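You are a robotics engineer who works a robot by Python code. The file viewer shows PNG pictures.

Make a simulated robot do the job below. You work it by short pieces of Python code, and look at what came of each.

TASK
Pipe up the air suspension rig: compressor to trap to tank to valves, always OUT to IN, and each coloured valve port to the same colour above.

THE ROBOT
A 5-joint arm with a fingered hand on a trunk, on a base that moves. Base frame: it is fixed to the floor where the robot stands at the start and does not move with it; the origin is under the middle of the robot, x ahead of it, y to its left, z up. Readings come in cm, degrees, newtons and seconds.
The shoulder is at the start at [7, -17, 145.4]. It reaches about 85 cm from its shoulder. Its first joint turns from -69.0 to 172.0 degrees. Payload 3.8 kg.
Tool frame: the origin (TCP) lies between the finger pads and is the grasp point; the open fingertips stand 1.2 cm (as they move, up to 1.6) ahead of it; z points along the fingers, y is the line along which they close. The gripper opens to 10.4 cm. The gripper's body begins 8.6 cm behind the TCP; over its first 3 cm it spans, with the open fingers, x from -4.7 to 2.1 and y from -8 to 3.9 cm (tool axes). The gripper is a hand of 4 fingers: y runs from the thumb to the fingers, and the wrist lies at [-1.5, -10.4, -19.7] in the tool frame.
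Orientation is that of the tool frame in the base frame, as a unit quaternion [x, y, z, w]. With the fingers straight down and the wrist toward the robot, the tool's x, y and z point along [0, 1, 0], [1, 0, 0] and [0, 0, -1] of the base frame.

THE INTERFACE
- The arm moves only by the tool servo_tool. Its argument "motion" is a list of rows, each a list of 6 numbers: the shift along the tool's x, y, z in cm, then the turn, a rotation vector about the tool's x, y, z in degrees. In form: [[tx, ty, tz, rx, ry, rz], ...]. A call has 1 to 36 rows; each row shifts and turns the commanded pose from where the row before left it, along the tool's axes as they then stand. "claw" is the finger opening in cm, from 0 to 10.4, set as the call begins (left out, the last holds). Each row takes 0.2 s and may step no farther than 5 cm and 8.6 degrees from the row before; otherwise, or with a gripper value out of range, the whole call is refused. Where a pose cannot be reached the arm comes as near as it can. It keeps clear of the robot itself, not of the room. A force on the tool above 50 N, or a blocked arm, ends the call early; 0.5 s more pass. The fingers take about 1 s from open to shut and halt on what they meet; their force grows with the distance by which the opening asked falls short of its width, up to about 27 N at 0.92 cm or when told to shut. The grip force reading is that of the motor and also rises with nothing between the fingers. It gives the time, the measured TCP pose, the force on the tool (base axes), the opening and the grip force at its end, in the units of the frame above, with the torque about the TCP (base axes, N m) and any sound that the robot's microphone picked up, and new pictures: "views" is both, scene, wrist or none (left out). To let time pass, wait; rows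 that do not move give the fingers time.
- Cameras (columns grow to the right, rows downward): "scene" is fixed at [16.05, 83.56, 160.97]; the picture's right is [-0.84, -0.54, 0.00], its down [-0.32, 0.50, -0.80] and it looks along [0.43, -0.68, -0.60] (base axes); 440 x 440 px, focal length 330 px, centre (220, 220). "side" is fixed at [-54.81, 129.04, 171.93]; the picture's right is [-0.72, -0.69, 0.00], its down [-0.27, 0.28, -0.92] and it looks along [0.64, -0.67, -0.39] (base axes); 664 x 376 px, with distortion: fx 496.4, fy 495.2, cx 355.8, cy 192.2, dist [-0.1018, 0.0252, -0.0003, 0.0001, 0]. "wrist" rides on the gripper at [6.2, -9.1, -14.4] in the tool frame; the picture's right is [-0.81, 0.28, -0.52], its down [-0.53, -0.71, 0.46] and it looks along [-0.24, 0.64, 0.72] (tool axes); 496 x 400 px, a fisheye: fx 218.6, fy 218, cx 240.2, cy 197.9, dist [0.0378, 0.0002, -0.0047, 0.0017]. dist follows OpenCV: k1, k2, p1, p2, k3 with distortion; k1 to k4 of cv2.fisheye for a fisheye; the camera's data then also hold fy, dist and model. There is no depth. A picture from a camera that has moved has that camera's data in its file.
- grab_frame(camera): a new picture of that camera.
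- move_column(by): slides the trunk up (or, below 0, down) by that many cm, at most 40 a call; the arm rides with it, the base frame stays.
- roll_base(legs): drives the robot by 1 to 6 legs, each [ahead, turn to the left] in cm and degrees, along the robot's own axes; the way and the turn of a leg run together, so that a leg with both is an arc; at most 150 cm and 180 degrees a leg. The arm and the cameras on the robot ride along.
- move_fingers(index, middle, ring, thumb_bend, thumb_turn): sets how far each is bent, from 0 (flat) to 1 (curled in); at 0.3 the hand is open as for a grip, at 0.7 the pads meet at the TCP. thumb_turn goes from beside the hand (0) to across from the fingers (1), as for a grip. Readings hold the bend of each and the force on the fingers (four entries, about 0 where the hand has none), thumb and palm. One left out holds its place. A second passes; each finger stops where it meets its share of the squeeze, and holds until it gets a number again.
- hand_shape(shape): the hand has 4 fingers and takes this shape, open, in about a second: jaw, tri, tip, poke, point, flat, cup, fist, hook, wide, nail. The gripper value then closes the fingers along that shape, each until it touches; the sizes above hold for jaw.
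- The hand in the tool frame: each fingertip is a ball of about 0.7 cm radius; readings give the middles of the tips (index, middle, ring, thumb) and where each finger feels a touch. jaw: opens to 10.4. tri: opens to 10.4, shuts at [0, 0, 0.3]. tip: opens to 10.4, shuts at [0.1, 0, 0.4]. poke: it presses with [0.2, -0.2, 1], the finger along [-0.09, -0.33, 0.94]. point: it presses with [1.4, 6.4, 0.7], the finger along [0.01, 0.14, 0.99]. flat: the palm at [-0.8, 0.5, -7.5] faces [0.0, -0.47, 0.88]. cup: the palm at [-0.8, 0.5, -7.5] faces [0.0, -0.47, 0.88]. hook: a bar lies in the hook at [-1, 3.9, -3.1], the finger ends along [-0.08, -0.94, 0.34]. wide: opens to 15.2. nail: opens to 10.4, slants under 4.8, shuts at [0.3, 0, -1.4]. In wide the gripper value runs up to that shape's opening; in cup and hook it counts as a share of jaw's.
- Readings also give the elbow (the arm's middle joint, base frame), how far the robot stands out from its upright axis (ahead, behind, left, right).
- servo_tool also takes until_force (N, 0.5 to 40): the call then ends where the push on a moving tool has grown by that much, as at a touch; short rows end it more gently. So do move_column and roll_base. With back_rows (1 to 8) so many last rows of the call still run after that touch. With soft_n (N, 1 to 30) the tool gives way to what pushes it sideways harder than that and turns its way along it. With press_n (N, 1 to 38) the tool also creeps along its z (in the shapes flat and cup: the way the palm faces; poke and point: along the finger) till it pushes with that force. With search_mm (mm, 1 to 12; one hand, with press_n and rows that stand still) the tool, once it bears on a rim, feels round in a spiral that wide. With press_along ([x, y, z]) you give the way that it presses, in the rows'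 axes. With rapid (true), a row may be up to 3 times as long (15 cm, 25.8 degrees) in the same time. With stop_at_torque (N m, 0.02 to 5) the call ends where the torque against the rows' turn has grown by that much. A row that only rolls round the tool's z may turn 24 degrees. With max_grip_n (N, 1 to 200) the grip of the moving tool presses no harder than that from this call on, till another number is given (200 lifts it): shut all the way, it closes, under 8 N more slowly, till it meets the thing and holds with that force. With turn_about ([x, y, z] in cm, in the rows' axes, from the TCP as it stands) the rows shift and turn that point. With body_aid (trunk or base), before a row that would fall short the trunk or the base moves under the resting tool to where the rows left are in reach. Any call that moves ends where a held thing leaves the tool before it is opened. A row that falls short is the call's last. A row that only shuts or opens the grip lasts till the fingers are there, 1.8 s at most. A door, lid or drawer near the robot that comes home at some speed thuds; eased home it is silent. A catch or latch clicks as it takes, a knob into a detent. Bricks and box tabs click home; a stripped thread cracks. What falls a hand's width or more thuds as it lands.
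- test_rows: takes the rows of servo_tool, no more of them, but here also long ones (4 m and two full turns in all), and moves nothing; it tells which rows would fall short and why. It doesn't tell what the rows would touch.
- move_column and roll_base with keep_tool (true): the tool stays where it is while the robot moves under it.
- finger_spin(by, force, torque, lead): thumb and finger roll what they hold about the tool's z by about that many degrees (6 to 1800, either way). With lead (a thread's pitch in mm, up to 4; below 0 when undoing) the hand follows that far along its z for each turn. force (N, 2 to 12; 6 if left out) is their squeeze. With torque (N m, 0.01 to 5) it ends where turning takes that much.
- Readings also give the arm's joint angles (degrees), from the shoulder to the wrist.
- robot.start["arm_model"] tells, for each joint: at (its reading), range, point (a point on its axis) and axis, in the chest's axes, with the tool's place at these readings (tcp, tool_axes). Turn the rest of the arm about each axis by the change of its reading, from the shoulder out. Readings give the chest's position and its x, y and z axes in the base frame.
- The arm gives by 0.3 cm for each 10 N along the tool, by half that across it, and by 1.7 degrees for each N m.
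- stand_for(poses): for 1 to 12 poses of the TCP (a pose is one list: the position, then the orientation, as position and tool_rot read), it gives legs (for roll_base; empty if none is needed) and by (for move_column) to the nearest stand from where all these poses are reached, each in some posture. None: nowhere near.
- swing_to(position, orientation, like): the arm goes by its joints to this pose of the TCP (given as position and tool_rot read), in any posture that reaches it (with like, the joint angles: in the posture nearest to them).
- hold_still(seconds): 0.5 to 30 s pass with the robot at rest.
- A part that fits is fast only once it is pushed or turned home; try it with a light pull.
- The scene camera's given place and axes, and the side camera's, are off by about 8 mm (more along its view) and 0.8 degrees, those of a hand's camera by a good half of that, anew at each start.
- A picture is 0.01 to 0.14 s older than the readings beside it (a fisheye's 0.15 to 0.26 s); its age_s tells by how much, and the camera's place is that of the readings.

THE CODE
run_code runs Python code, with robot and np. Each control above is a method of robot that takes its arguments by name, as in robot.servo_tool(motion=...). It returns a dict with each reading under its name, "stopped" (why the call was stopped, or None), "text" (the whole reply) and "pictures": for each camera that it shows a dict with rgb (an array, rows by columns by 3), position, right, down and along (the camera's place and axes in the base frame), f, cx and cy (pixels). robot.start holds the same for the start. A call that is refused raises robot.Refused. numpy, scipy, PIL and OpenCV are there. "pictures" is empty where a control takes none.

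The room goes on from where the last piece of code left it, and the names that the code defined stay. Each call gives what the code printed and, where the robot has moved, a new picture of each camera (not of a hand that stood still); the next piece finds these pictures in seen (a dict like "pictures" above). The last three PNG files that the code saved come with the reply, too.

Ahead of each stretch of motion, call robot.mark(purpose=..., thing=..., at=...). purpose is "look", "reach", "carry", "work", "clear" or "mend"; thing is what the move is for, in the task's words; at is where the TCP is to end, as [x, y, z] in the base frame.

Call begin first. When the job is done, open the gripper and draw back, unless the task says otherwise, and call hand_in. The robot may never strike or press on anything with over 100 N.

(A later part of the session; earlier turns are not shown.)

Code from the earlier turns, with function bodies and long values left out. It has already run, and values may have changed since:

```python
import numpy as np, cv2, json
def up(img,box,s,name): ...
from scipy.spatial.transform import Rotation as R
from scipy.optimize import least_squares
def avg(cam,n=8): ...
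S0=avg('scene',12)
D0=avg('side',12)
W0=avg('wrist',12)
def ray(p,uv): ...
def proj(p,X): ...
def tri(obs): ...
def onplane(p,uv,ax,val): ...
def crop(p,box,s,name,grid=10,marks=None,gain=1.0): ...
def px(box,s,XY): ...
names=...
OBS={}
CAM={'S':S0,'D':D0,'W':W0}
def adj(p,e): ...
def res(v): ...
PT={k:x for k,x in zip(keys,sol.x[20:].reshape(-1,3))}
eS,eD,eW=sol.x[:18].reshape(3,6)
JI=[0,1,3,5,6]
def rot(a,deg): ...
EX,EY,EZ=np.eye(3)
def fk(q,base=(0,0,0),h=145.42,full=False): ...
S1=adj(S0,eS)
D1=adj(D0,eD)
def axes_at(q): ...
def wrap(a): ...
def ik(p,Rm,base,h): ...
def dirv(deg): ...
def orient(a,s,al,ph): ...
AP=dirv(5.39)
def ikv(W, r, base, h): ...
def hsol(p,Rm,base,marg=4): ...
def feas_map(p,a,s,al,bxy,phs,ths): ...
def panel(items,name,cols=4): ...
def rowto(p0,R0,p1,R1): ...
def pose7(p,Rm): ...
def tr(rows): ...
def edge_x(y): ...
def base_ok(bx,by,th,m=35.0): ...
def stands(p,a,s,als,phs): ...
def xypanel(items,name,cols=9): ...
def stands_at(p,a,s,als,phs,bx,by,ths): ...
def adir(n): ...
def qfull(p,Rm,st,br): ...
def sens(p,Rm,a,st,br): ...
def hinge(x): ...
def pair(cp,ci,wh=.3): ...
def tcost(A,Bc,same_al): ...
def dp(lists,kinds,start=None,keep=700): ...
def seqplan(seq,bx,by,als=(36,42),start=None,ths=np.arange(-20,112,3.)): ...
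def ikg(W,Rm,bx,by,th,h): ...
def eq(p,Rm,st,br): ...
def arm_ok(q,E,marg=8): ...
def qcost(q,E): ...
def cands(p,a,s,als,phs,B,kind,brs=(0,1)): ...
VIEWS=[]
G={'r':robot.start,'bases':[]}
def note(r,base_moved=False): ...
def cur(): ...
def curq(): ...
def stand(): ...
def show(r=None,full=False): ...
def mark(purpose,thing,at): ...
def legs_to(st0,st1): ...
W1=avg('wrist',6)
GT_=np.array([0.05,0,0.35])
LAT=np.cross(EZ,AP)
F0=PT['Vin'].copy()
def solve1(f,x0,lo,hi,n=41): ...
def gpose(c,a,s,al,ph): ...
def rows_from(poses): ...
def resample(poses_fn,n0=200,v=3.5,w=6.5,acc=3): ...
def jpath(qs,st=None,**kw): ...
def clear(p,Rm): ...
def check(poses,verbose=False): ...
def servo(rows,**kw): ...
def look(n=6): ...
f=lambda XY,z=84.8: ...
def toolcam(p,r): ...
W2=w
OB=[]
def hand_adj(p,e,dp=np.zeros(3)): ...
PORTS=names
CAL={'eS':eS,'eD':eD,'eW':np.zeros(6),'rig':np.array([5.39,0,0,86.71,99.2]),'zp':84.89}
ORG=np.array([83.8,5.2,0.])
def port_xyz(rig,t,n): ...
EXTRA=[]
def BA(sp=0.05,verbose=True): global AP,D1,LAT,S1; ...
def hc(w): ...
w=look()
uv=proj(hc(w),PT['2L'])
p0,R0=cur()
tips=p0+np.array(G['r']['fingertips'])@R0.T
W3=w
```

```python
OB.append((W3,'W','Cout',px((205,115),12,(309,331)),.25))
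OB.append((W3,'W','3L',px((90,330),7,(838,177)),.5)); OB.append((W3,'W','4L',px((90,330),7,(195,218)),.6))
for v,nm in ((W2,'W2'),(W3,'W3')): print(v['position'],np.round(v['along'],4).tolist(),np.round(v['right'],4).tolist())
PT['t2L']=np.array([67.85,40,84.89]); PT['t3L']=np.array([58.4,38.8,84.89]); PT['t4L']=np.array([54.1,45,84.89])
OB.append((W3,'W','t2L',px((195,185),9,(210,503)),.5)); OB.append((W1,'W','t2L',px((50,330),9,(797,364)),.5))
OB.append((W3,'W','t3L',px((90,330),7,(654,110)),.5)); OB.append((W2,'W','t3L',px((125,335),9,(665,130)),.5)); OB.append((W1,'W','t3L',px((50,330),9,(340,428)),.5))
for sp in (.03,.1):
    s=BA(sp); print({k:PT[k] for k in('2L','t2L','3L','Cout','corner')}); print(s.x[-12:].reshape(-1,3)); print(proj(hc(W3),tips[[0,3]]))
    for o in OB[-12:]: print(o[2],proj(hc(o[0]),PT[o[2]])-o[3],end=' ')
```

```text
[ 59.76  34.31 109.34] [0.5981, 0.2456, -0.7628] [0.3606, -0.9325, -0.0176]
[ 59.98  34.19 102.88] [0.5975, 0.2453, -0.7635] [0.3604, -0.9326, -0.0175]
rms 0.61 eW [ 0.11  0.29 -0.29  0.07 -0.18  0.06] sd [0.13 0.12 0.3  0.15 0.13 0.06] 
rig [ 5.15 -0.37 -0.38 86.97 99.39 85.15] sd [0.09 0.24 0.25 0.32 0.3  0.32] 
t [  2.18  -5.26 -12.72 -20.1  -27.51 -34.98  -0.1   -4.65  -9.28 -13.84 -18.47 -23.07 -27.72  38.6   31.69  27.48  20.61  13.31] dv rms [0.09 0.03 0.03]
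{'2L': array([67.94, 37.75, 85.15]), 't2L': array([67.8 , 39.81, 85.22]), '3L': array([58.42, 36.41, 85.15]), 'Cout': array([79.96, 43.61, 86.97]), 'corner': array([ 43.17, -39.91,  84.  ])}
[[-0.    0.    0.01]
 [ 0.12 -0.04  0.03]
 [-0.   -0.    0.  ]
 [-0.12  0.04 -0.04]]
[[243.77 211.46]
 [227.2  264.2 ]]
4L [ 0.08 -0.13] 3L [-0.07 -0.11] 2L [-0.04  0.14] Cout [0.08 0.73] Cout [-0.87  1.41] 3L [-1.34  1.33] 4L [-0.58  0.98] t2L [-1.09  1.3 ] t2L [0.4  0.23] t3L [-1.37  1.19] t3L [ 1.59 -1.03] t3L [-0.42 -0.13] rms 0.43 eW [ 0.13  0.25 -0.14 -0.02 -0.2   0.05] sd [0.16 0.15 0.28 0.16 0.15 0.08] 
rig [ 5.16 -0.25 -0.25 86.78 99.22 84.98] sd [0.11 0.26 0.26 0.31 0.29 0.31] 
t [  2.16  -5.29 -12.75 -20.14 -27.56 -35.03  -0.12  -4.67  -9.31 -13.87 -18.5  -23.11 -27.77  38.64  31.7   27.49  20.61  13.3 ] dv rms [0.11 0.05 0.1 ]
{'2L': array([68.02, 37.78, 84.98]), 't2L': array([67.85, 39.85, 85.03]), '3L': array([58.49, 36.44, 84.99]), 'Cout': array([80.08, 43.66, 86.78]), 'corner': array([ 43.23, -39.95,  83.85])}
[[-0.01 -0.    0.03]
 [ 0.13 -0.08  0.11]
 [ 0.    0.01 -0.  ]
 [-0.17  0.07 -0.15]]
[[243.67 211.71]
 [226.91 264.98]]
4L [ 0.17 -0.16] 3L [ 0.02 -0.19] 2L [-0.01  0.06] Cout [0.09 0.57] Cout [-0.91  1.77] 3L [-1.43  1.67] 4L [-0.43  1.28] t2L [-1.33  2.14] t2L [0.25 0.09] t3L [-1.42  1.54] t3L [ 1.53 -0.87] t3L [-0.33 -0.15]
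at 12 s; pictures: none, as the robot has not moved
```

```python
from scipy.spatial.transform import Slerp
def branch(): return int(curq()[1]>90)
def onman(c,Rm,pt,ax,st,br,lim=25):
    """turn about axis ax through tool point pt (at c) until the arm can take the pose"""
    f=lambda d: eq(c-rot(ax,d)@Rm@pt,rot(ax,d)@Rm,st,br)[0]
    d=0.
    for i in range(8):
        e=f(d)
        if abs(e)<2e-3: break
        d-=np.clip(e/((f(d+.1)-e)/.1),-8,8)
    if not abs(f(d))<.02 or abs(d)>lim:
        d=solve1(f,0,-lim,lim)
        if d is None: raise ValueError('no pose')
    R2=rot(ax,d)@Rm; return c-R2@pt,R2,d
def here():
    """best estimate of the present tool pose, on the arm's surface"""
    p,Rm=cur(); st=stand(); pf,Rf=fk(curq(),st[:3],st[3]); p=(p+pf)/2; Rm=Slerp([0,1],R.from_matrix([Rm,Rf]))(.5).as_matrix()
    br=branch(); e=eq(p,Rm,st,br)[0]; g=np.array([(eq(p,rot(x,.1)@Rm,st,br)[0]-e)/.1 for x in np.eye(3)])
    return p,R.from_rotvec(np.radians(-e*g/(g@g))).as_matrix()@Rm
def cart(cs,R1,pt,ax,R0=None,st=None):
    """cs: list of places for tool point pt; orientation blends to R1 over the list, then is put on the surface"""
    st=stand() if st is None else st; br=branch(); p0,Rh=here(); R0=Rh if R0 is None else R0
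    out=[(p0,R0)]; sl=Slerp([0,1],R.from_matrix([R0,R1])); c0=p0+R0@pt
    L=np.cumsum([np.linalg.norm(b-a) for a,b in zip([c0]+list(cs[:-1]),cs)]); L=L/max(L[-1],1e-9)
    for c,u in zip(cs,L): out.append(onman(c,sl(min(1,u*1.0)).as_matrix(),pt,ax,st,br)[:2])
    return out
def angles(Rm,a,s):
    z=Rm[:,2]; al=np.degrees(np.arcsin(z@a)); y=Rm[:,1]; y0=orient(a,s,0,0)[:,1]
    ph=np.degrees(np.arctan2(np.cross(y0,y)@a,y0@y)); return al,ph,np.degrees(np.arcsin(y@a))
a=dirv(96); p0,R0=here(); c0=p0+R0@GT_; print(c0,angles(R0,a,1))
tgt=c0.copy(); tgt[:2]+=-0.15*a[:2]
zs=[86.4,85.9,85.55,85.35]+list(np.arange(85.25,84.3,-.08))
cs=[np.r_[tgt[:2],z] for z in zs]
poses=cart(cs,R0,GT_,a); print(angles(poses[-1][1],a,1)); rows=check(poses)
mark('reach','hose end for the compressor OUT',poses[8][0])
servo(rows,until_force=2.0); show(); print(G['r']['finger forces'],G['r']['fingertips'])
p0,R0=here(); print(p0+np.array(G['r']['fingertips'])@R0.T)
```

```text
[68.14 37.89 86.87] (np.float64(32.940325087636694), np.float64(2.0464745661075523), np.float64(-0.8142183487455148))
(np.float64(32.940325087636694), np.float64(0.6496201535865882), np.float64(-0.8142183487455358))
rows 16 min rig/table clearance [ 6.52 -0.4 ] | every row is in reach
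t 13.2 stop stopped in row 4: the force on the tool changed by as much as was asked; the commanded pose now lies on the row's line, as far along as the tool got p [68.2  37.62 86.28] F [0.0, -0.6, 3.8] T [0.02, -0.08, -0.02] w 3.87 gf 0.0 q [-33.4  53.5  85.  -14.6 115. ] st [  6.99  29.03  63.18 138.93] fkerr [-0.14 -0.05 -0.07] [ 0.09  0.14 -0.05]
   > touch: [[-0.58, 2.7, 1.11], -, -, -]
   > joints allow a turn about the tool's z of: [0.0, 0.0]
   > stopped in row 4: the force on the tool changed by as much as was asked; the commanded pose now lies on the row's line, as far along as the tool got
[3.0, 0.1, 0.1, 0.1, 0.0, 0.0] [[0.05, 2.55, 0.41], [-0.96, -0.42, -4.75], [-2.46, -0.7, -5.54], [0.02, -2.77, 0.31]]
[[70.78 38.13 85.94]
 [68.23 34.25 89.8 ]
 [68.1  32.55 89.66]
 [65.49 37.58 86.13]]
at 13 s; pictures: scene, wrist, side
```

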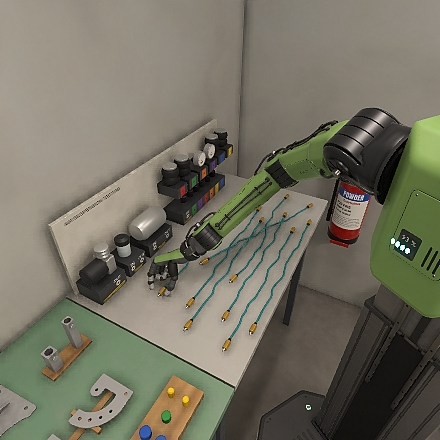

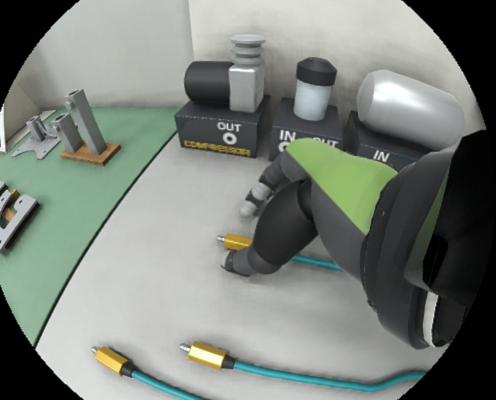

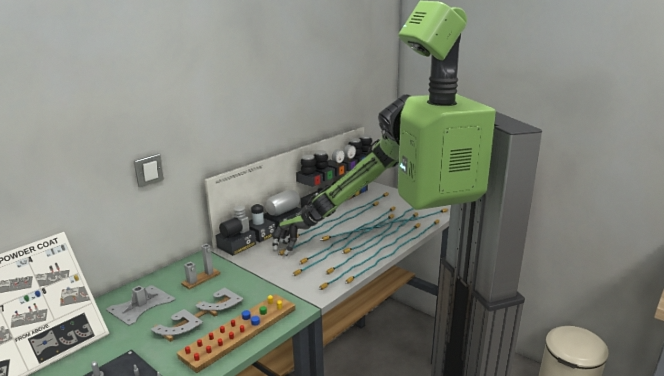

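```python
W4=w=look()
tch=p0+R0@np.array([-0.58,2.7,1.11]); print(tch)
TZ=85.0
PRI={'S':np.array([.6,.6,1.3]),'W':np.array([.35,.35,.8])}
def camfused(w,r):
    """camera pose averaged over the three noisy readings (camera, TCP, joints)"""
    ax=np.array(r['chest axes']); q=dict(w)
    P=np.array(r['position']); Rm=R.from_quat(r['tool_rot']).as_matrix(); st=r.get('st')
    pf,Rf=fk(np.array(r['joint angles'])[JI],st[:3],st[3]); A=np.array([w['right'],w['down'],w['along']]).T
    Rc=A@CR.T; Rt=R.from_matrix([Rm,Rf,Rc]).mean().as_matrix()
    pc=np.array(w['position'])-Rt@CP; pt=(P+pf+pc)/3
    q['position']=pt+Rt@CP; q['right'],q['down'],q['along']=(Rt@CR).T; q['tp'],q['tR']=pt,Rt; q['parts']=np.array([P,pf,pc])-pt
    return q
allv=[(W0,robot.start)]+VIEWS
CP=np.mean([toolcam(v,r)[0] for v,r in allv],0); CR=R.from_matrix([toolcam(v,r)[1] for v,r in allv]).mean().as_matrix(); print(CP,CR.T)
for v,r in allv:
    r['st']=np.r_[(0,0.05,0) if r is robot.start else stand()[:3],r['chest position'][2]]; q=camfused(v,r); print(q['parts'].ravel()); v.update(q)
def look(n=6):
    w=avg('wrist',n); G['r']['st']=stand(); w=camfused(w,G['r']); VIEWS.append((w,G['r'])); return w
crop(w,(195,185,295,285),9,'b.png'); crop(w,(205,110,335,175),9,'a.png')
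sc=avg('scene',8); crop(sc,(135,260,195,310),14,'c.png')
```

```text
[70.92 37.99 85.  ]
[  6.14  -9.09 -14.46] [[-0.81  0.28 -0.52]
 [-0.53 -0.71  0.46]
 [-0.24  0.64  0.72]]
[ 0.05 -0.1  -0.01 -0.08  0.11 -0.01  0.03 -0.    0.03]
[-0.02 -0.01 -0.02  0.01  0.12 -0.01  0.02 -0.11  0.03]
[-0.   -0.03  0.01  0.05  0.01 -0.02 -0.05  0.02  0.01]
[ 0.01  0.02  0.06 -0.03 -0.01 -0.03  0.03 -0.01 -0.03]
[-0.09 -0.02 -0.03  0.05  0.03  0.04  0.03 -0.02 -0.02]
at 13 s; pictures: b.png, a.png, c.png
```

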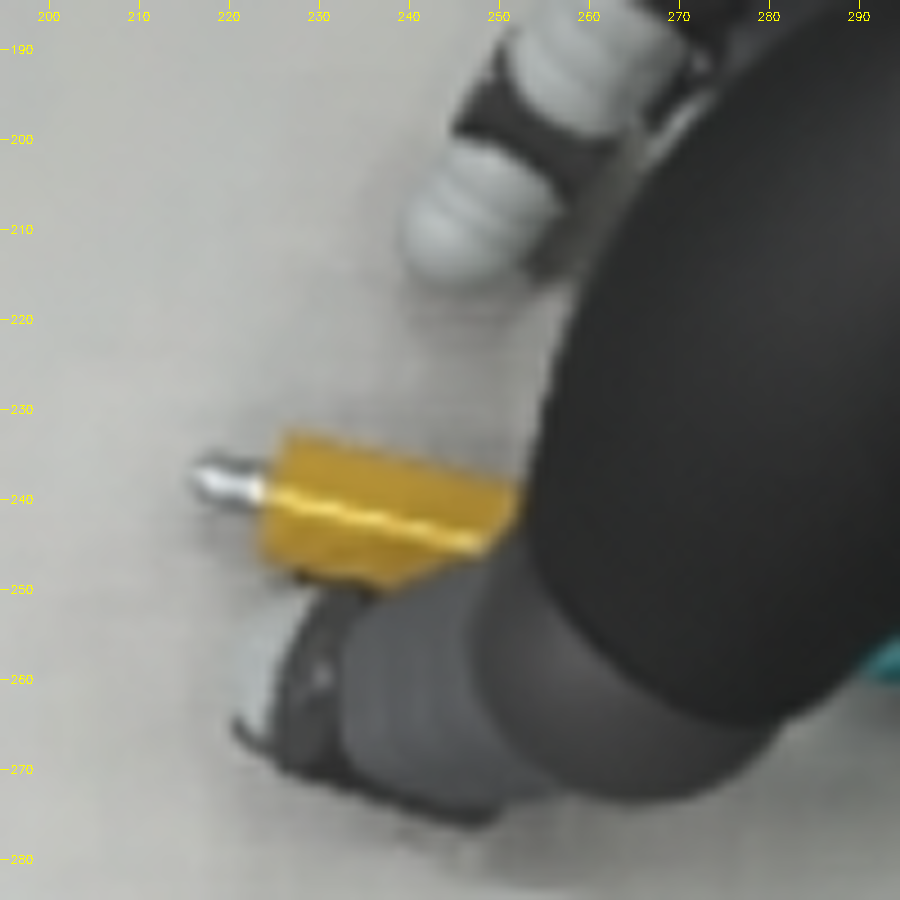

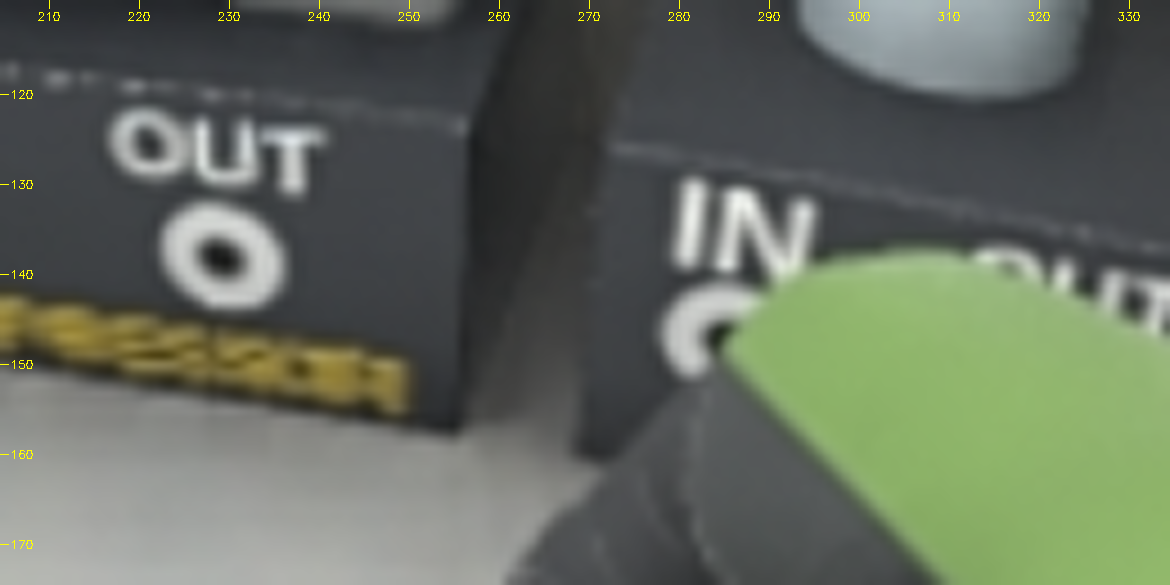

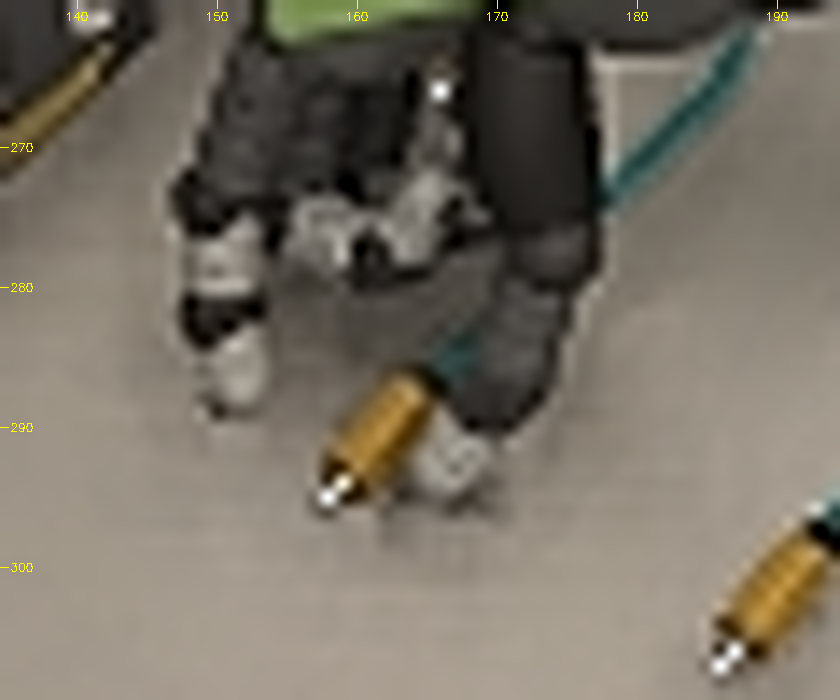

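```python
def BA(sp=0.07,verbose=True):
    views=[]; 
    for o in OB:
        if o[1]=='W' and not any(o[0] is v for v in views): views.append(o[0])
    free=sorted({o[2] for o in OB if o[2] not in PORTS})
    groups={}
    for o in OB: groups.setdefault(id(o[0]),[]).append(o)
    groups=[(g[0][0],g[0][1],[o[2] for o in g],np.array([o[3] for o in g]),np.array([o[4] for o in g])[:,None]) for g in groups.values()]
    t0=[(PT[n]-ORG)@LAT for n in PORTS]
    x0=np.r_[CAL['eS'],CAL['eD'],CAL['eW'],CAL['rig'],CAL['zp'],t0,np.array([PT[k] for k in free]).ravel(),np.zeros(3*len(views))]
    vi={id(v):i for i,v in enumerate(views)}; nf=len(free)
    AS=np.array([S0['right'],S0['down'],S0['along']]); AD=np.array([D0['right'],D0['down'],D0['along']])
    isU=np.array([n[0]=='U' for n in PORTS])
    def unpack(x):
        a=dirv(x[18]); l=np.cross(EZ,a)
        P=ORG+np.outer(np.where(isU,x[20],x[19]),a)+np.outer(x[24:42],l)+np.outer(np.where(isU,x[22],x[21]),EZ)
        pts=dict(zip(PORTS,P)); pts.update(zip(free,x[42:42+3*nf].reshape(-1,3))); return pts,x[42+3*nf:].reshape(-1,3)
    def res(x):
        pts,dv=unpack(x); r=[]
        for v,c,ks,uv,sg in groups:
            cam=adj(v,x[0:6]) if c=='S' else adj(v,x[6:12]) if c=='D' else hand_adj(v,x[12:18],dv[vi[id(v)]])
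            r.append(((proj(cam,np.array([pts[k] for k in ks]))-uv)/sg).ravel())
        r.append([(pts[k][2]-x[23])/.06 for k in free if k[0].isdigit() or k[0]=='t'])
        r+= [AS@x[0:3]/PRI['S'],x[3:6]/.5,AD@x[6:9]/PRI['S'],x[9:12]/.5,x[12:15]/PRI['W'],x[15:18]/.3,dv.ravel()/sp,[(x[19]-x[20])/.1,(x[23]-TZ-.63)/.07]]
        for fn in EXTRA: r.append(np.atleast_1d(fn(x,pts)))
        return np.concatenate(r)
    s=least_squares(res,x0,loss='soft_l1',f_scale=2,max_nfev=12); x=s.x; pts,dv=unpack(x); PT.update(pts)
    CAL.update(eS=x[:6],eD=x[6:12],eW=x[12:18],rig=x[18:23],zp=x[23])
    for v,d in zip(views,dv): v['dv']=d
    sd=np.sqrt(np.diag(np.linalg.inv(s.jac.T@s.jac)))
    global AP,LAT,S1,D1,F0; AP=dirv(x[18]); LAT=np.cross(EZ,AP); S1=adj(S0,x[:6]); D1=adj(D0,x[6:12]); F0=PT['Vin'].copy()
    if verbose: print('rms',np.sqrt(np.mean(s.fun**2)).round(2),'eW',x[12:18],'sd',sd[12:18],'\nrig',x[18:24],'sd',sd[18:24],'\nt',x[24:42],'dv rms',dv.std(0))
    return s
OB.append((W4,'W','Cout',px((205,110),9,(223,258)),.25)); OB.append((W4,'W','t2L',px((195,185),9,(192,477)),.5))
s=BA(); print({k:PT[k] for k in('2L','t2L','3L','Cout','corner')}); print(CAL)
tips=W4['tp']+np.array(G['r']['fingertips'])@W4['tR'].T; print(tips[[0,3]])
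print(proj(hc(W4),tips[[0,3]]),proj(S1,tips[[0,3]]),proj(S1,PT['2L']))
```

```text
rms 0.46 eW [ 0.06  0.23 -0.91 -0.03 -0.1   0.04] sd [0.14 0.11 0.15 0.16 0.13 0.07] 
rig [ 5.1  -0.85 -0.86 87.61 99.97 85.79] sd [0.09 0.17 0.17 0.14 0.14 0.12] 
t [  2.16  -5.25 -12.67 -20.02 -27.39 -34.83  -0.12  -4.64  -9.25 -13.79 -18.4  -22.97 -27.6   38.44  31.54  27.35  20.52  13.23] dv rms [0.07 0.03 0.08]
{'2L': array([67.57, 37.58, 85.79]), 't2L': array([67.42, 39.65, 85.79]), '3L': array([58.1 , 36.26, 85.78]), 'Cout': array([79.53, 43.42, 87.61]), 'corner': array([ 42.82, -39.68,  84.63])}
{'eS': array([ 1.28, -0.01,  0.86,  0.12,  0.51,  0.51]), 'eD': array([ 0.75, -0.65, -0.61, -0.09,  0.21, -0.  ]), 'eW': array([ 0.06,  0.23, -0.91, -0.03, -0.1 ,  0.04]), 'rig': array([ 5.1 , -0.85, -0.86, 87.61, 99.97]), 'zp': np.float64(85.78601383512331)}
[[70.8  38.13 85.93]
 [65.51 37.58 86.12]]
[[244.81 213.42]
 [228.36 262.6 ]] [[152.42 287.  ]
 [167.04 292.95]] [161.83 290.74]
at 13 s; pictures: none, as the robot has not moved
```

```python
a=PT['t2L']-PT['2L']; a[2]=0; a/=np.linalg.norm(a); print(np.degrees(np.arctan2(a[1],a[0])))
p0,R0=here(); c0=p0+R0@GT_; cview=W4['tp']+W4['dv']+W4['tR']@GT_
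d=PT['2L']-cview; d[2]=0.05; print(c0,cview,d)
d=d+0.1*a
poses=cart([c0+d*.5+[0,0,.05],c0+d],R0,GT_,a); print(angles(poses[-1][1],a,1)); rows=check(poses)
servo(rows); show()
mark('reach','hose end for the compressor OUT',poses[-1][0])
servo([[0]*6],claw=0); show(); print(G['r']['finger forces'],G['r']['fingertips'])
W5=w=look(); crop(w,(195,185,295,285),9,'b.png')
```

```text
94.06737636681038
[68.24 37.88 86.05] [68.22 37.9  85.98] [-0.66 -0.31  0.05]
(np.float64(32.70546564557613), np.float64(2.261447063323569), np.float64(1.02691758275526))
rows 2 min rig/table clearance [5.66 0.28] | every row is in reach
t 14.1 stop None p [67.71 37.73 86.4 ] F [3.3, -0.6, 4.8] T [0.01, -0.15, -0.02] w 4.28 gf 0.0 q [-34.4  53.9  86.1 -14.9 116. ] st [  7.    29.03  63.18 138.93] fkerr [-0.06  0.12 -0.02] [ 0.06 -0.06  0.03]
   > touch: [[-0.54, 3.14, 1.12], -, -, -]
   > joints allow a turn about the tool's z of: [0.0, 0.0]
t 16.2 stop None p [67.46 37.47 86.35] F [0.0, -0.2, 1.6] T [0.03, 0.02, 0.02] w 0.97 gf 5.0 q [-34.8  54.   86.4 -15.  116.3] st [  7.01  29.04  63.18 138.93] fkerr [-0.1  -0.01 -0.02] [-0.03  0.01 -0.01]
   > mean force: [0.86, 0.0, 2.89]
   > touch: [[-0.01, 0.6, 0.43], -, -, [0.04, -0.69, 0.34]]
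   > joints allow a turn about the tool's z of: [0.0, 0.0]
[4.1, 0.0, 0.1, 0.0, 4.3, 0.0] [[0.05, 0.87, 0.27], [-0.84, -0.43, -5.0], [-2.51, -0.65, -5.84], [0.07, -1.15, 0.21]]
at 16 s; pictures: scene, wrist, side, b.png
```

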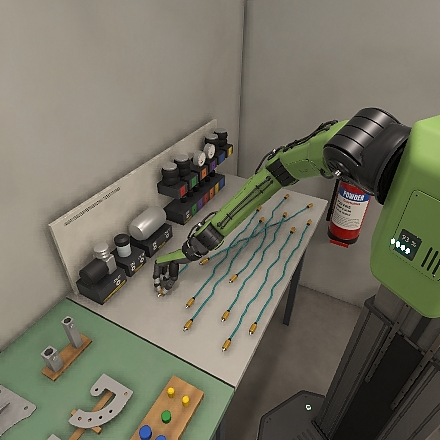

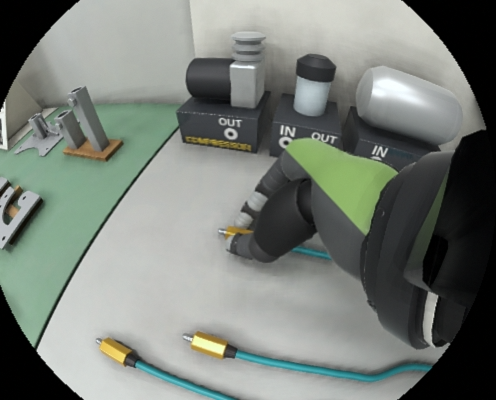

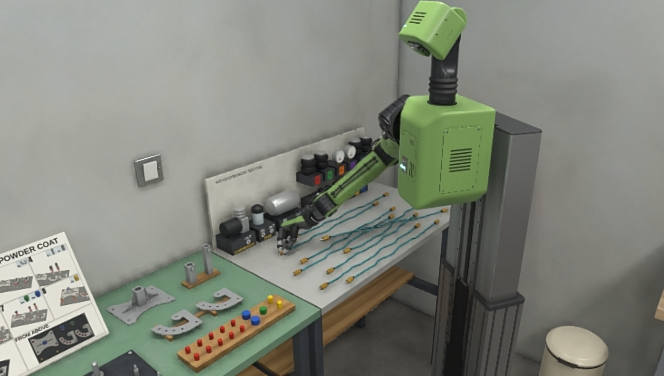

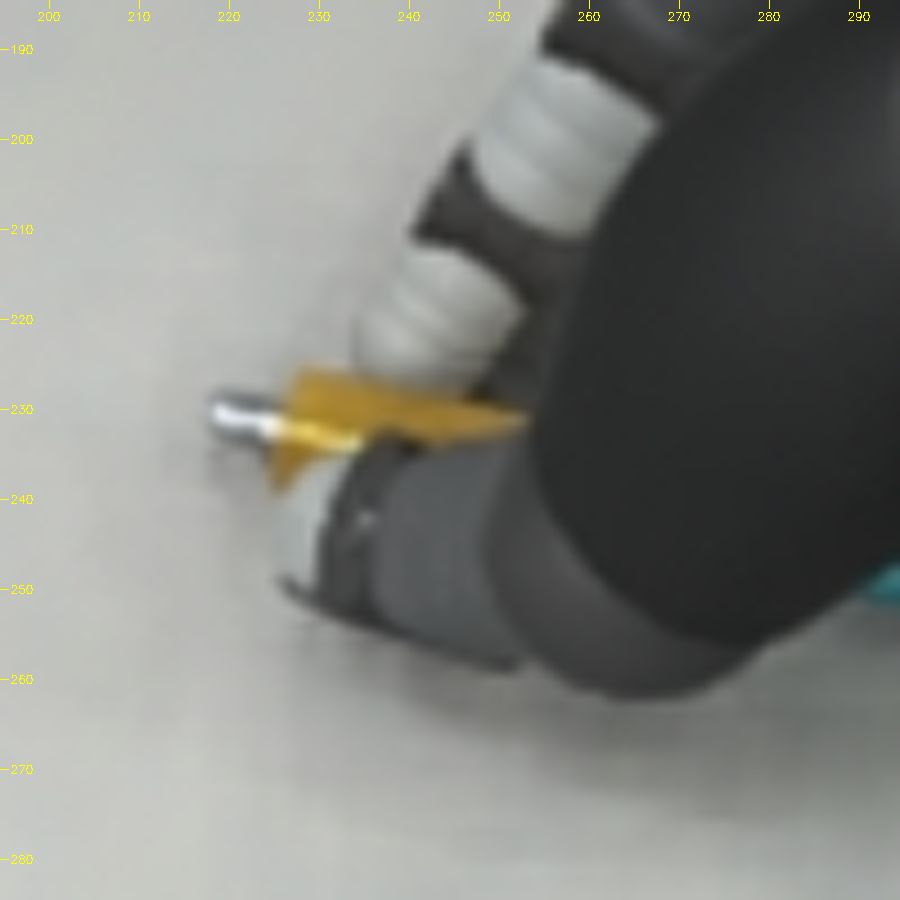

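```python
note(robot.hold_still(seconds=1.0)); show(); print(G['r']['finger forces'],G['r']['fingertips'],G['r']['bend'])
```

```text
t 17.5 stop None p [67.46 37.46 86.32] F [-0.5, -0.3, 0.8] T [0.0, -0.02, -0.02] w 0.75 gf 5.0 q [-34.8  54.   86.4 -15.  116.3] st [  7.01  29.04  63.18 138.86] fkerr [-0.11 -0.03  0.02] [-0.03  0.01 -0.01]
   > mean force: [0.16, -0.04, 0.78]
   > touch: [[0.13, 0.48, 0.29], -, -, [0.06, -0.63, 0.3]]
[2.6, 0.1, 0.1, 0.0, 2.6, 0.1] [[0.13, 0.68, 0.29], [-0.89, -0.48, -5.11], [-2.5, -0.59, -6.0], [0.1, -0.9, 0.28]] [0.7, 0.96, 0.98, 0.67, 1.0]
at 18 s; pictures: scene, wrist, side
```

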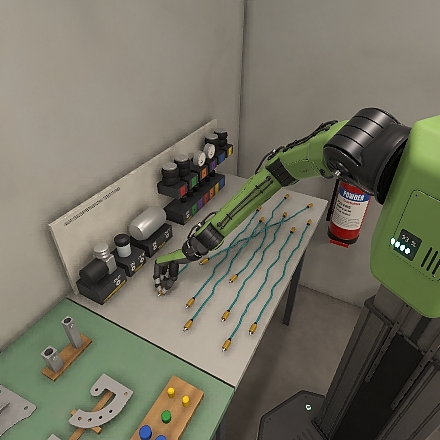

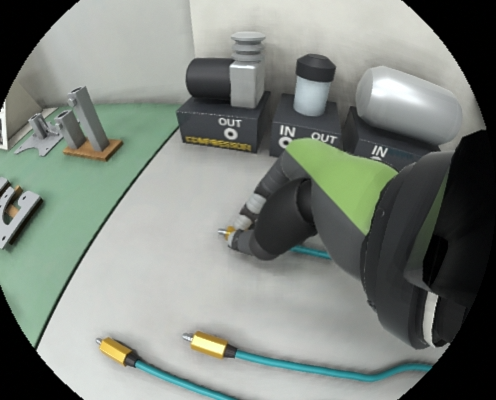

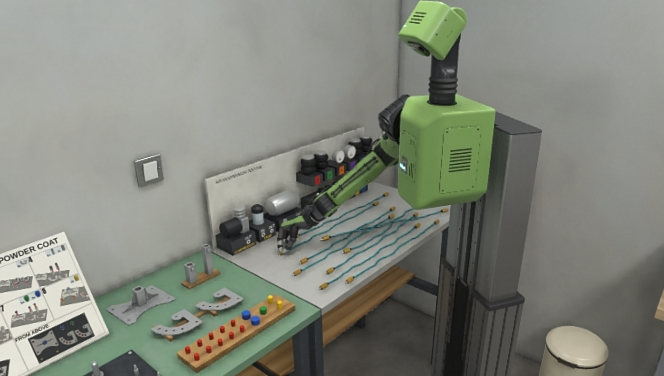

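```python
p0,R0=here(); c0=p0+R0@GT_; st=stand(); print(c0,angles(R0,a,1),sens(p0,R0,a,st,0))
lat=np.cross(EZ,a)
for ph in (1,0,-1):
    p1,R1,d=onman(c0,orient(a,1,32.7,ph),GT_,lat,st,0); print(ph,angles(R1,a,1),eq(p1,R1,st,0)[1])
```

```text
[67.48 37.7  86.04] (np.float64(32.700767857622154), np.float64(2.341376208422274), np.float64(1.1073172815114978)) {'a': 1.0035494365288682, 'lat': -1.1788098922516046, 'z': -0.7598349276723291, 'roll': 1.1010659812372252, 'pitch': 0.4890214239706809, 'yaw': 0.3594219857884336}
1 (np.float64(28.92624853385663), np.float64(0.9978315297324822), np.float64(-0.06582306822799384)) [-34.53  53.87  89.32 -21.76 114.06]
0 (np.float64(26.635311797779845), np.float64(-1.3503483090742155e-17), np.float64(-5.0485296986554405e-16)) [-34.14  53.63  90.55 -24.95 111.92]
-1 (np.float64(24.27006400719723), np.float64(-0.9891950092100131), np.float64(0.14661299228621202)) [-33.62  53.27  91.71 -28.17 109.54]
at 18 s; pictures: none, as the robot has not moved
```

```python
mark('mend','hose end for the compressor OUT',p0)
p1,R1,d=onman(c0,orient(a,1,27,-0.3),GT_,lat,st,0)
poses=cart([c0+[0,0,.06],c0+[0,0,.1],c0+[0,0,.03]],R1,GT_,a); rows=check(poses)
servo(rows,claw=2.3); show(); print(G['r']['finger forces'],G['r']['fingertips'])
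p0,R0=here(); dn=[float(x) for x in R0.T@(-EZ)]
servo([[0]*6]*4,press_n=5,press_along=dn); show(); print(G['r']['finger forces'],G['r']['fingertips'])
w=look(); crop(w,(195,185,295,285),7,'b.png')
```

```text
rows 3 min rig/table clearance [6.37 0.24] | every row is in reach
t 19.1 stop None p [67.46 37.41 86.37] F [-0.9, 0.2, 0.2] T [0.02, -0.01, 0.0] w 2.22 gf 0.1 q [-34.3  53.8  90.9 -25.6 111.5] st [  7.02  29.04  63.18 138.86] fkerr [-0.04  0.02 -0.01] [ 0.13 -0.02  0.09]
   > joints allow a turn about the tool's z of: [0.0, 0.0]
[0.0, 0.0, 0.1, 0.0, 0.0, 0.0] [[0.02, 1.85, 0.39], [-0.89, -0.4, -4.62], [-2.49, -0.71, -5.6], [0.0, -1.88, 0.26]]
t 20.3 stop None p [67.46 37.4  86.15] F [-0.7, -1.6, 3.9] T [-0.03, 0.06, 0.0] w 2.37 gf 0.1 q [-34.   53.4  90.5 -25.2 111.1] st [  7.01  29.04  63.18 138.86] fkerr [-0.03 -0.04 -0.08] [-0.05 -0.02  0.03]
   > mean force: [0.16, -0.85, 3.68]
   > touch: [[-0.44, 1.87, 1.08], -, -, [-0.46, -2.0, 1.05]]
   > joints allow a turn about the tool's z of: [0.0, 0.0]
[1.1, 0.0, 0.0, 0.0, 3.4, 0.1] [[0.02, 1.85, 0.39], [-0.89, -0.4, -4.62], [-2.49, -0.71, -5.6], [0.11, -1.98, 0.3]]
at 20 s; pictures: scene, wrist, side, b.png
```

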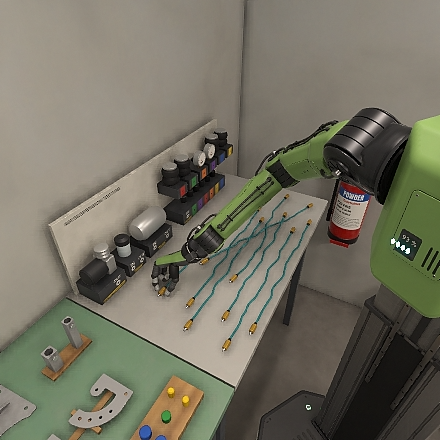

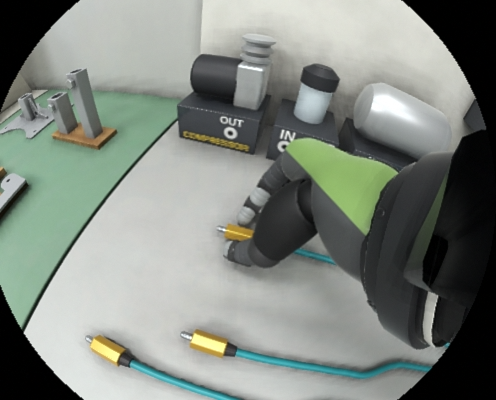

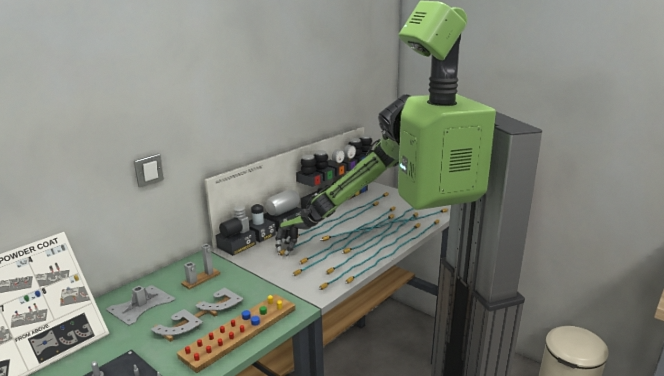

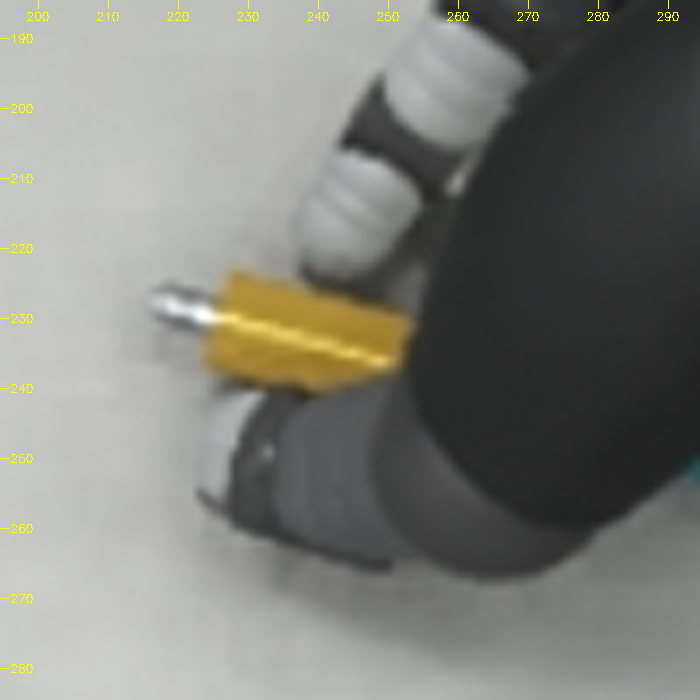

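```python
W6=w
servo([[0]*6]*2,claw=0,press_n=5,press_along=dn); show(); print(G['r']['finger forces'],G['r']['fingertips'],G['r']['bend'])
W7=w=look(); crop(w,(195,185,295,285),7,'b.png')
```

```text
t 21.2 stop None p [67.25 37.33 86.32] F [-1.5, -1.4, 6.1] T [-0.03, 0.08, 0.03] w 0.32 gf 5.1 q [-34.1  53.5  90.6 -25.3 111.2] st [  7.01  29.04  63.18 138.84] fkerr [-0.23 -0.07  0.09] [ 0.12 -0.13  0.11]
   > mean force: [-1.16, -1.02, 5.21]
   > touch: [[0.01, 0.36, 0.7], -, -, [-0.3, -1.62, 1.03]]
   > joints allow a turn about the tool's z of: [0.0, 0.0]
[2.7, 0.0, 0.0, 0.0, 6.2, 0.0] [[0.04, 0.86, 0.53], [-0.89, -0.4, -4.62], [-2.49, -0.71, -5.6], [0.1, -1.57, 0.42]] [0.65, 0.93, 0.95, 0.66, 1.0]
at 21 s; pictures: scene, wrist, side, b.png
```

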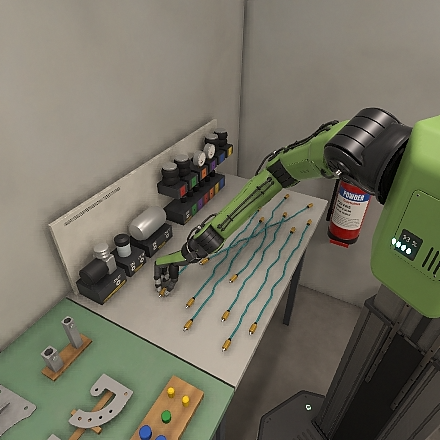

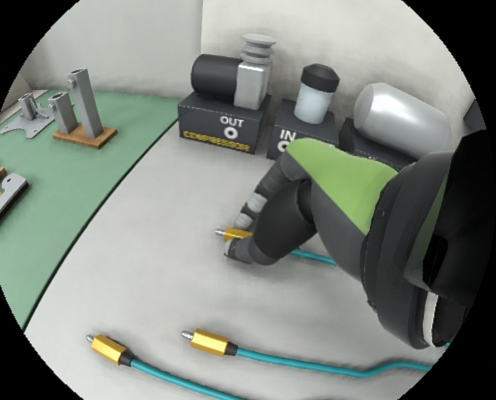

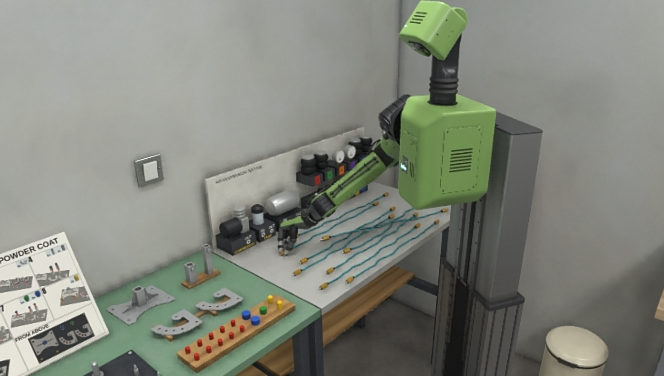

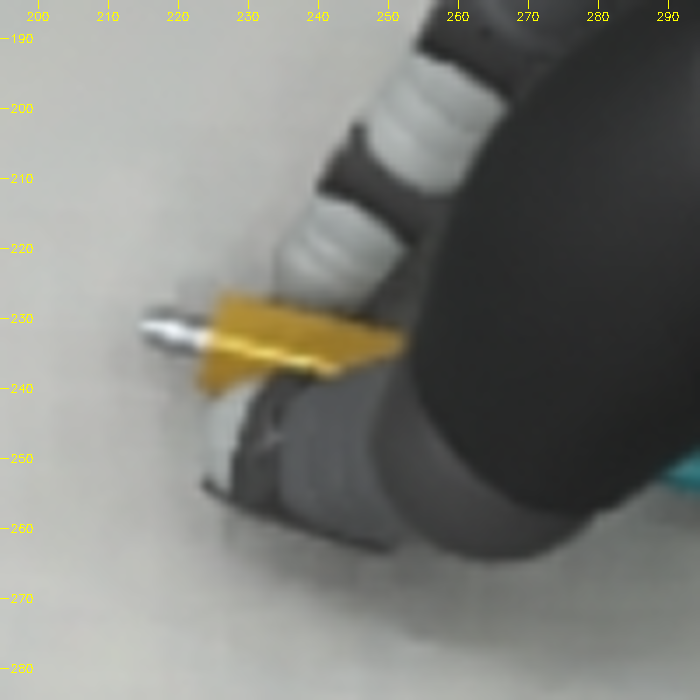

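```python
up_=R0.T@EZ
servo([list(up_*.06)+[0,0,0]]*2+[[0]*6]*3); show(); print(G['r']['finger forces'],G['r']['fingertips'],G['r']['bend'])
w=look(); crop(w,(195,185,295,285),7,'b.png')
```

```text
t 22.3 stop None p [67.49 37.43 86.38] F [-1.8, -1.4, 4.0] T [0.01, 0.02, 0.02] w 0.37 gf 5.2 q [-34.   53.5  90.6 -25.4 111.1] st [  7.    29.04  63.18 138.91] fkerr [-0.04 -0.01  0.04] [ 0.14 -0.05  0.18]
   > mean force: [-0.85, -0.15, 4.03]
   > touch: [[-0.03, 0.46, 0.78], -, -, [0.02, -1.02, 0.59]]
   > joints allow a turn about the tool's z of: [0.0, 0.0]
[6.1, 0.1, 0.0, 0.1, 7.5, 0.0] [[0.16, 0.79, 0.53], [-0.87, -0.5, -4.97], [-2.53, -0.67, -5.79], [0.09, -1.54, 0.46]] [0.67, 0.95, 0.97, 0.67, 1.0]
at 22 s; pictures: scene, wrist, side, b.png
```

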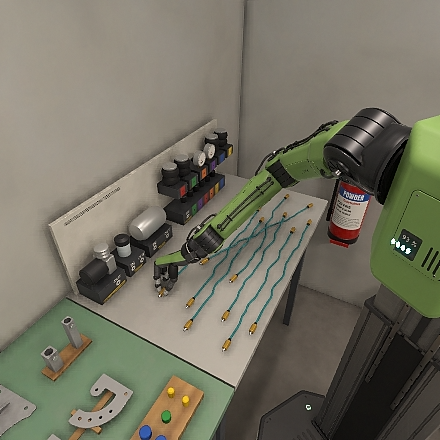

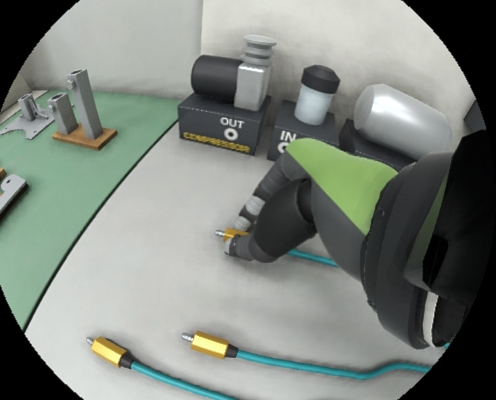

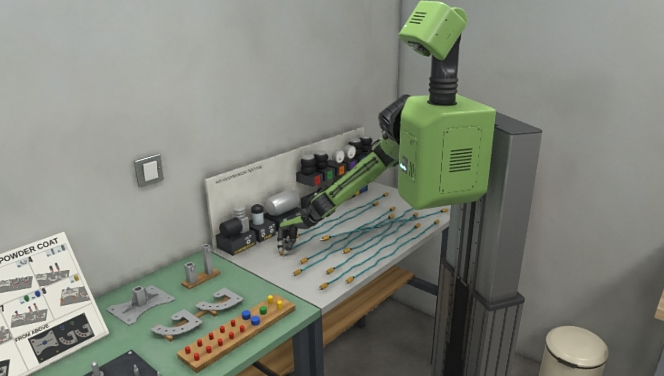

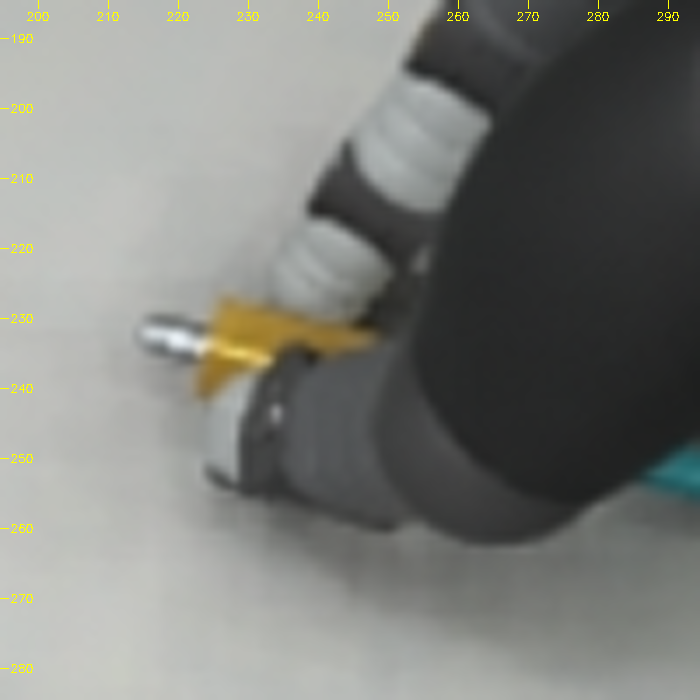

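```python
W8=w
p0,R0=here(); c0=p0+R0@GT_
mark('carry','hose end for the compressor OUT',p0+[0,0,2])
poses=cart([c0+[0,0,z] for z in(.3,.8,1.4,2.0)],R0,GT_,a); rows=check(poses)
servo(rows+[[0]*6]*2,claw=0,max_grip_n=200); show(); print(G['r']['finger forces'],G['r']['fingertips'],G['r']['bend'])
w=look(); crop(w,(195,185,295,285),7,'b.png'); sc=avg('scene',8); crop(sc,(135,255,195,305),12,'c.png')
```

```text
rows 4 min rig/table clearance [6.49 0.3 ] | every row is in reach
t 23.7 stop stopped in row 5: the held thing left the tool; the commanded pose is now the measured one p [67.57 37.31 87.68] F [0.7, -0.4, 0.0] T [-0.03, -0.01, -0.01] w 0.0 gf 25.6 q [-36.8  57.5  93.5 -26.5 116.1] st [  7.    29.04  63.18 138.85] fkerr [-0.01 -0.12 -0.14] [ 0.09  0.04 -0.01]
   > joints allow a turn about the tool's z of: [0.0, 0.0]
   > stopped in row 5: the held thing left the tool; the commanded pose is now the measured one
[0.1, 0.1, 0.1, 0.0, 0.0, 0.0] [[0.2, 0.37, 0.44], [-0.87, -0.39, -4.72], [-2.49, -0.7, -5.59], [-0.01, -0.68, 0.35]] [0.69, 0.93, 0.95, 0.7, 1.0]
at 24 s; pictures: scene, wrist, side, b.png, c.png
```

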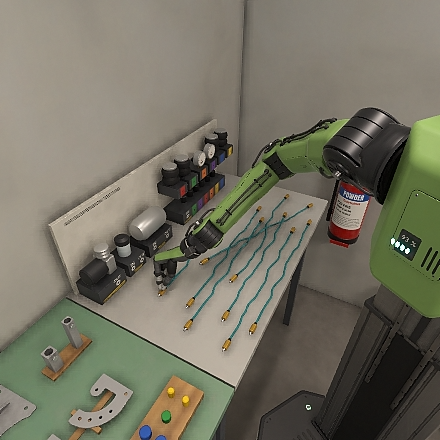

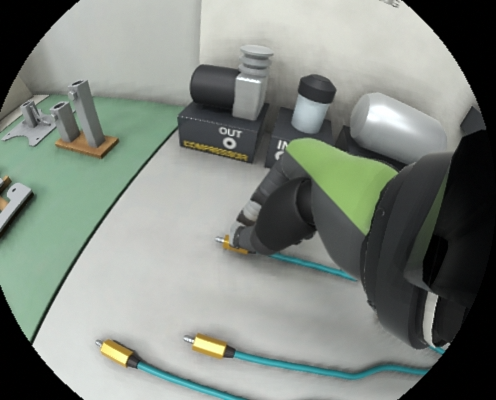

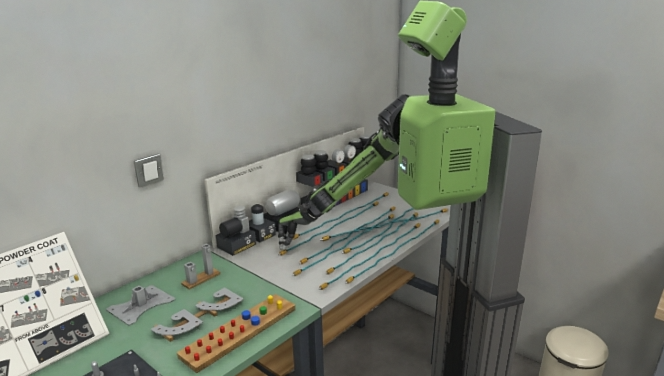

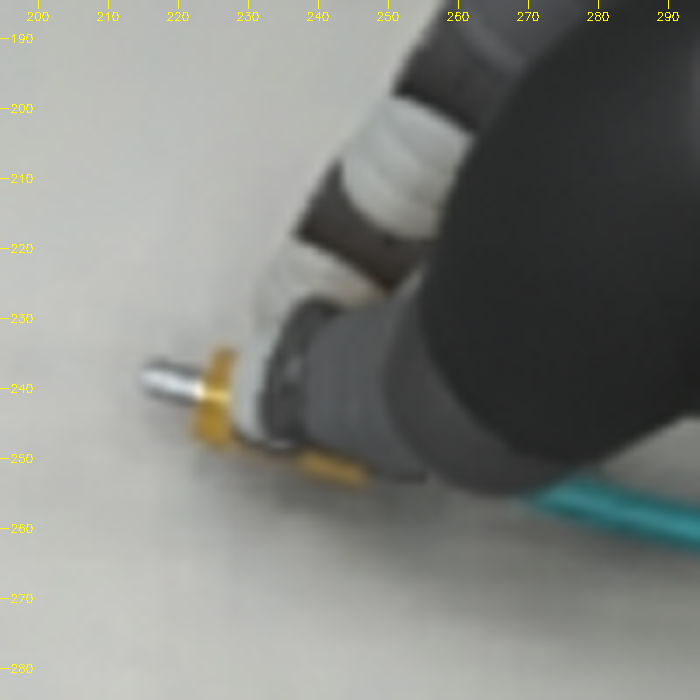

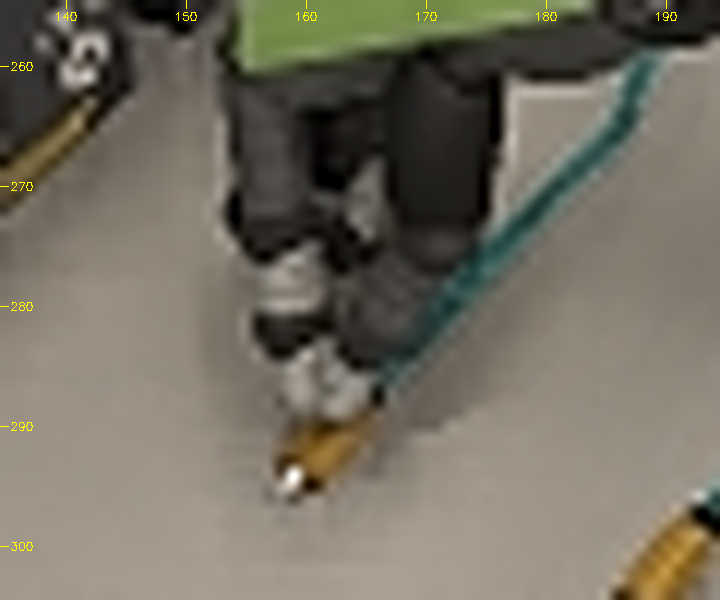

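```python
W9=w
mark('mend','hose end for the compressor OUT',cur()[0])
note(robot.hand_shape(shape='nail')); show(); print(G['r']['fingertips'])
servo([[0]*6],claw=2.5); show(); print(G['r']['finger forces'],G['r']['fingertips'],G['r']['bend'])
W10=w=look(); crop(w,(195,175,295,275),8,'b.png'); sc=avg('scene',8); crop(sc,(135,255,195,305),12,'c.png')
```

```text
t 25.0 stop None p [67.58 37.33 87.68] F [-0.1, 0.4, 0.7] T [-0.01, 0.02, 0.01] w 9.29 gf 0.1 q [-36.8  57.5  93.5 -26.5 116.1] st [  7.01  29.04  63.18 138.85] fkerr [-0.   -0.1  -0.14] [ 0.09  0.04 -0.01]
[[0.07, 5.44, 0.27], [-0.88, -0.42, -4.82], [-2.5, -0.71, -5.45], [0.13, -5.51, 0.29]]
t 27.4 stop None p [67.56 37.35 87.73] F [-0.1, 0.5, 0.4] T [0.01, 0.0, 0.01] w 2.55 gf 0.0 q [-36.7  57.4  93.6 -26.6 115.9] st [  7.01  29.04  63.18 138.85] fkerr [ 0.02 -0.17 -0.1 ] [ 0.08  0.1  -0.09]
   > mean force: [0.0, -0.01, -0.04]
   > joints allow a turn about the tool's z of: [0.0, 0.0]
[0.0, 0.0, 0.1, 0.0, 0.0, 0.1] [[0.22, 1.99, -1.49], [-0.88, -0.42, -4.82], [-2.5, -0.71, -5.45], [0.17, -2.14, -1.45]] [0.71, 0.93, 0.95, 0.5, 1.0]
at 27 s; pictures: scene, wrist, side, b.png, c.png
```

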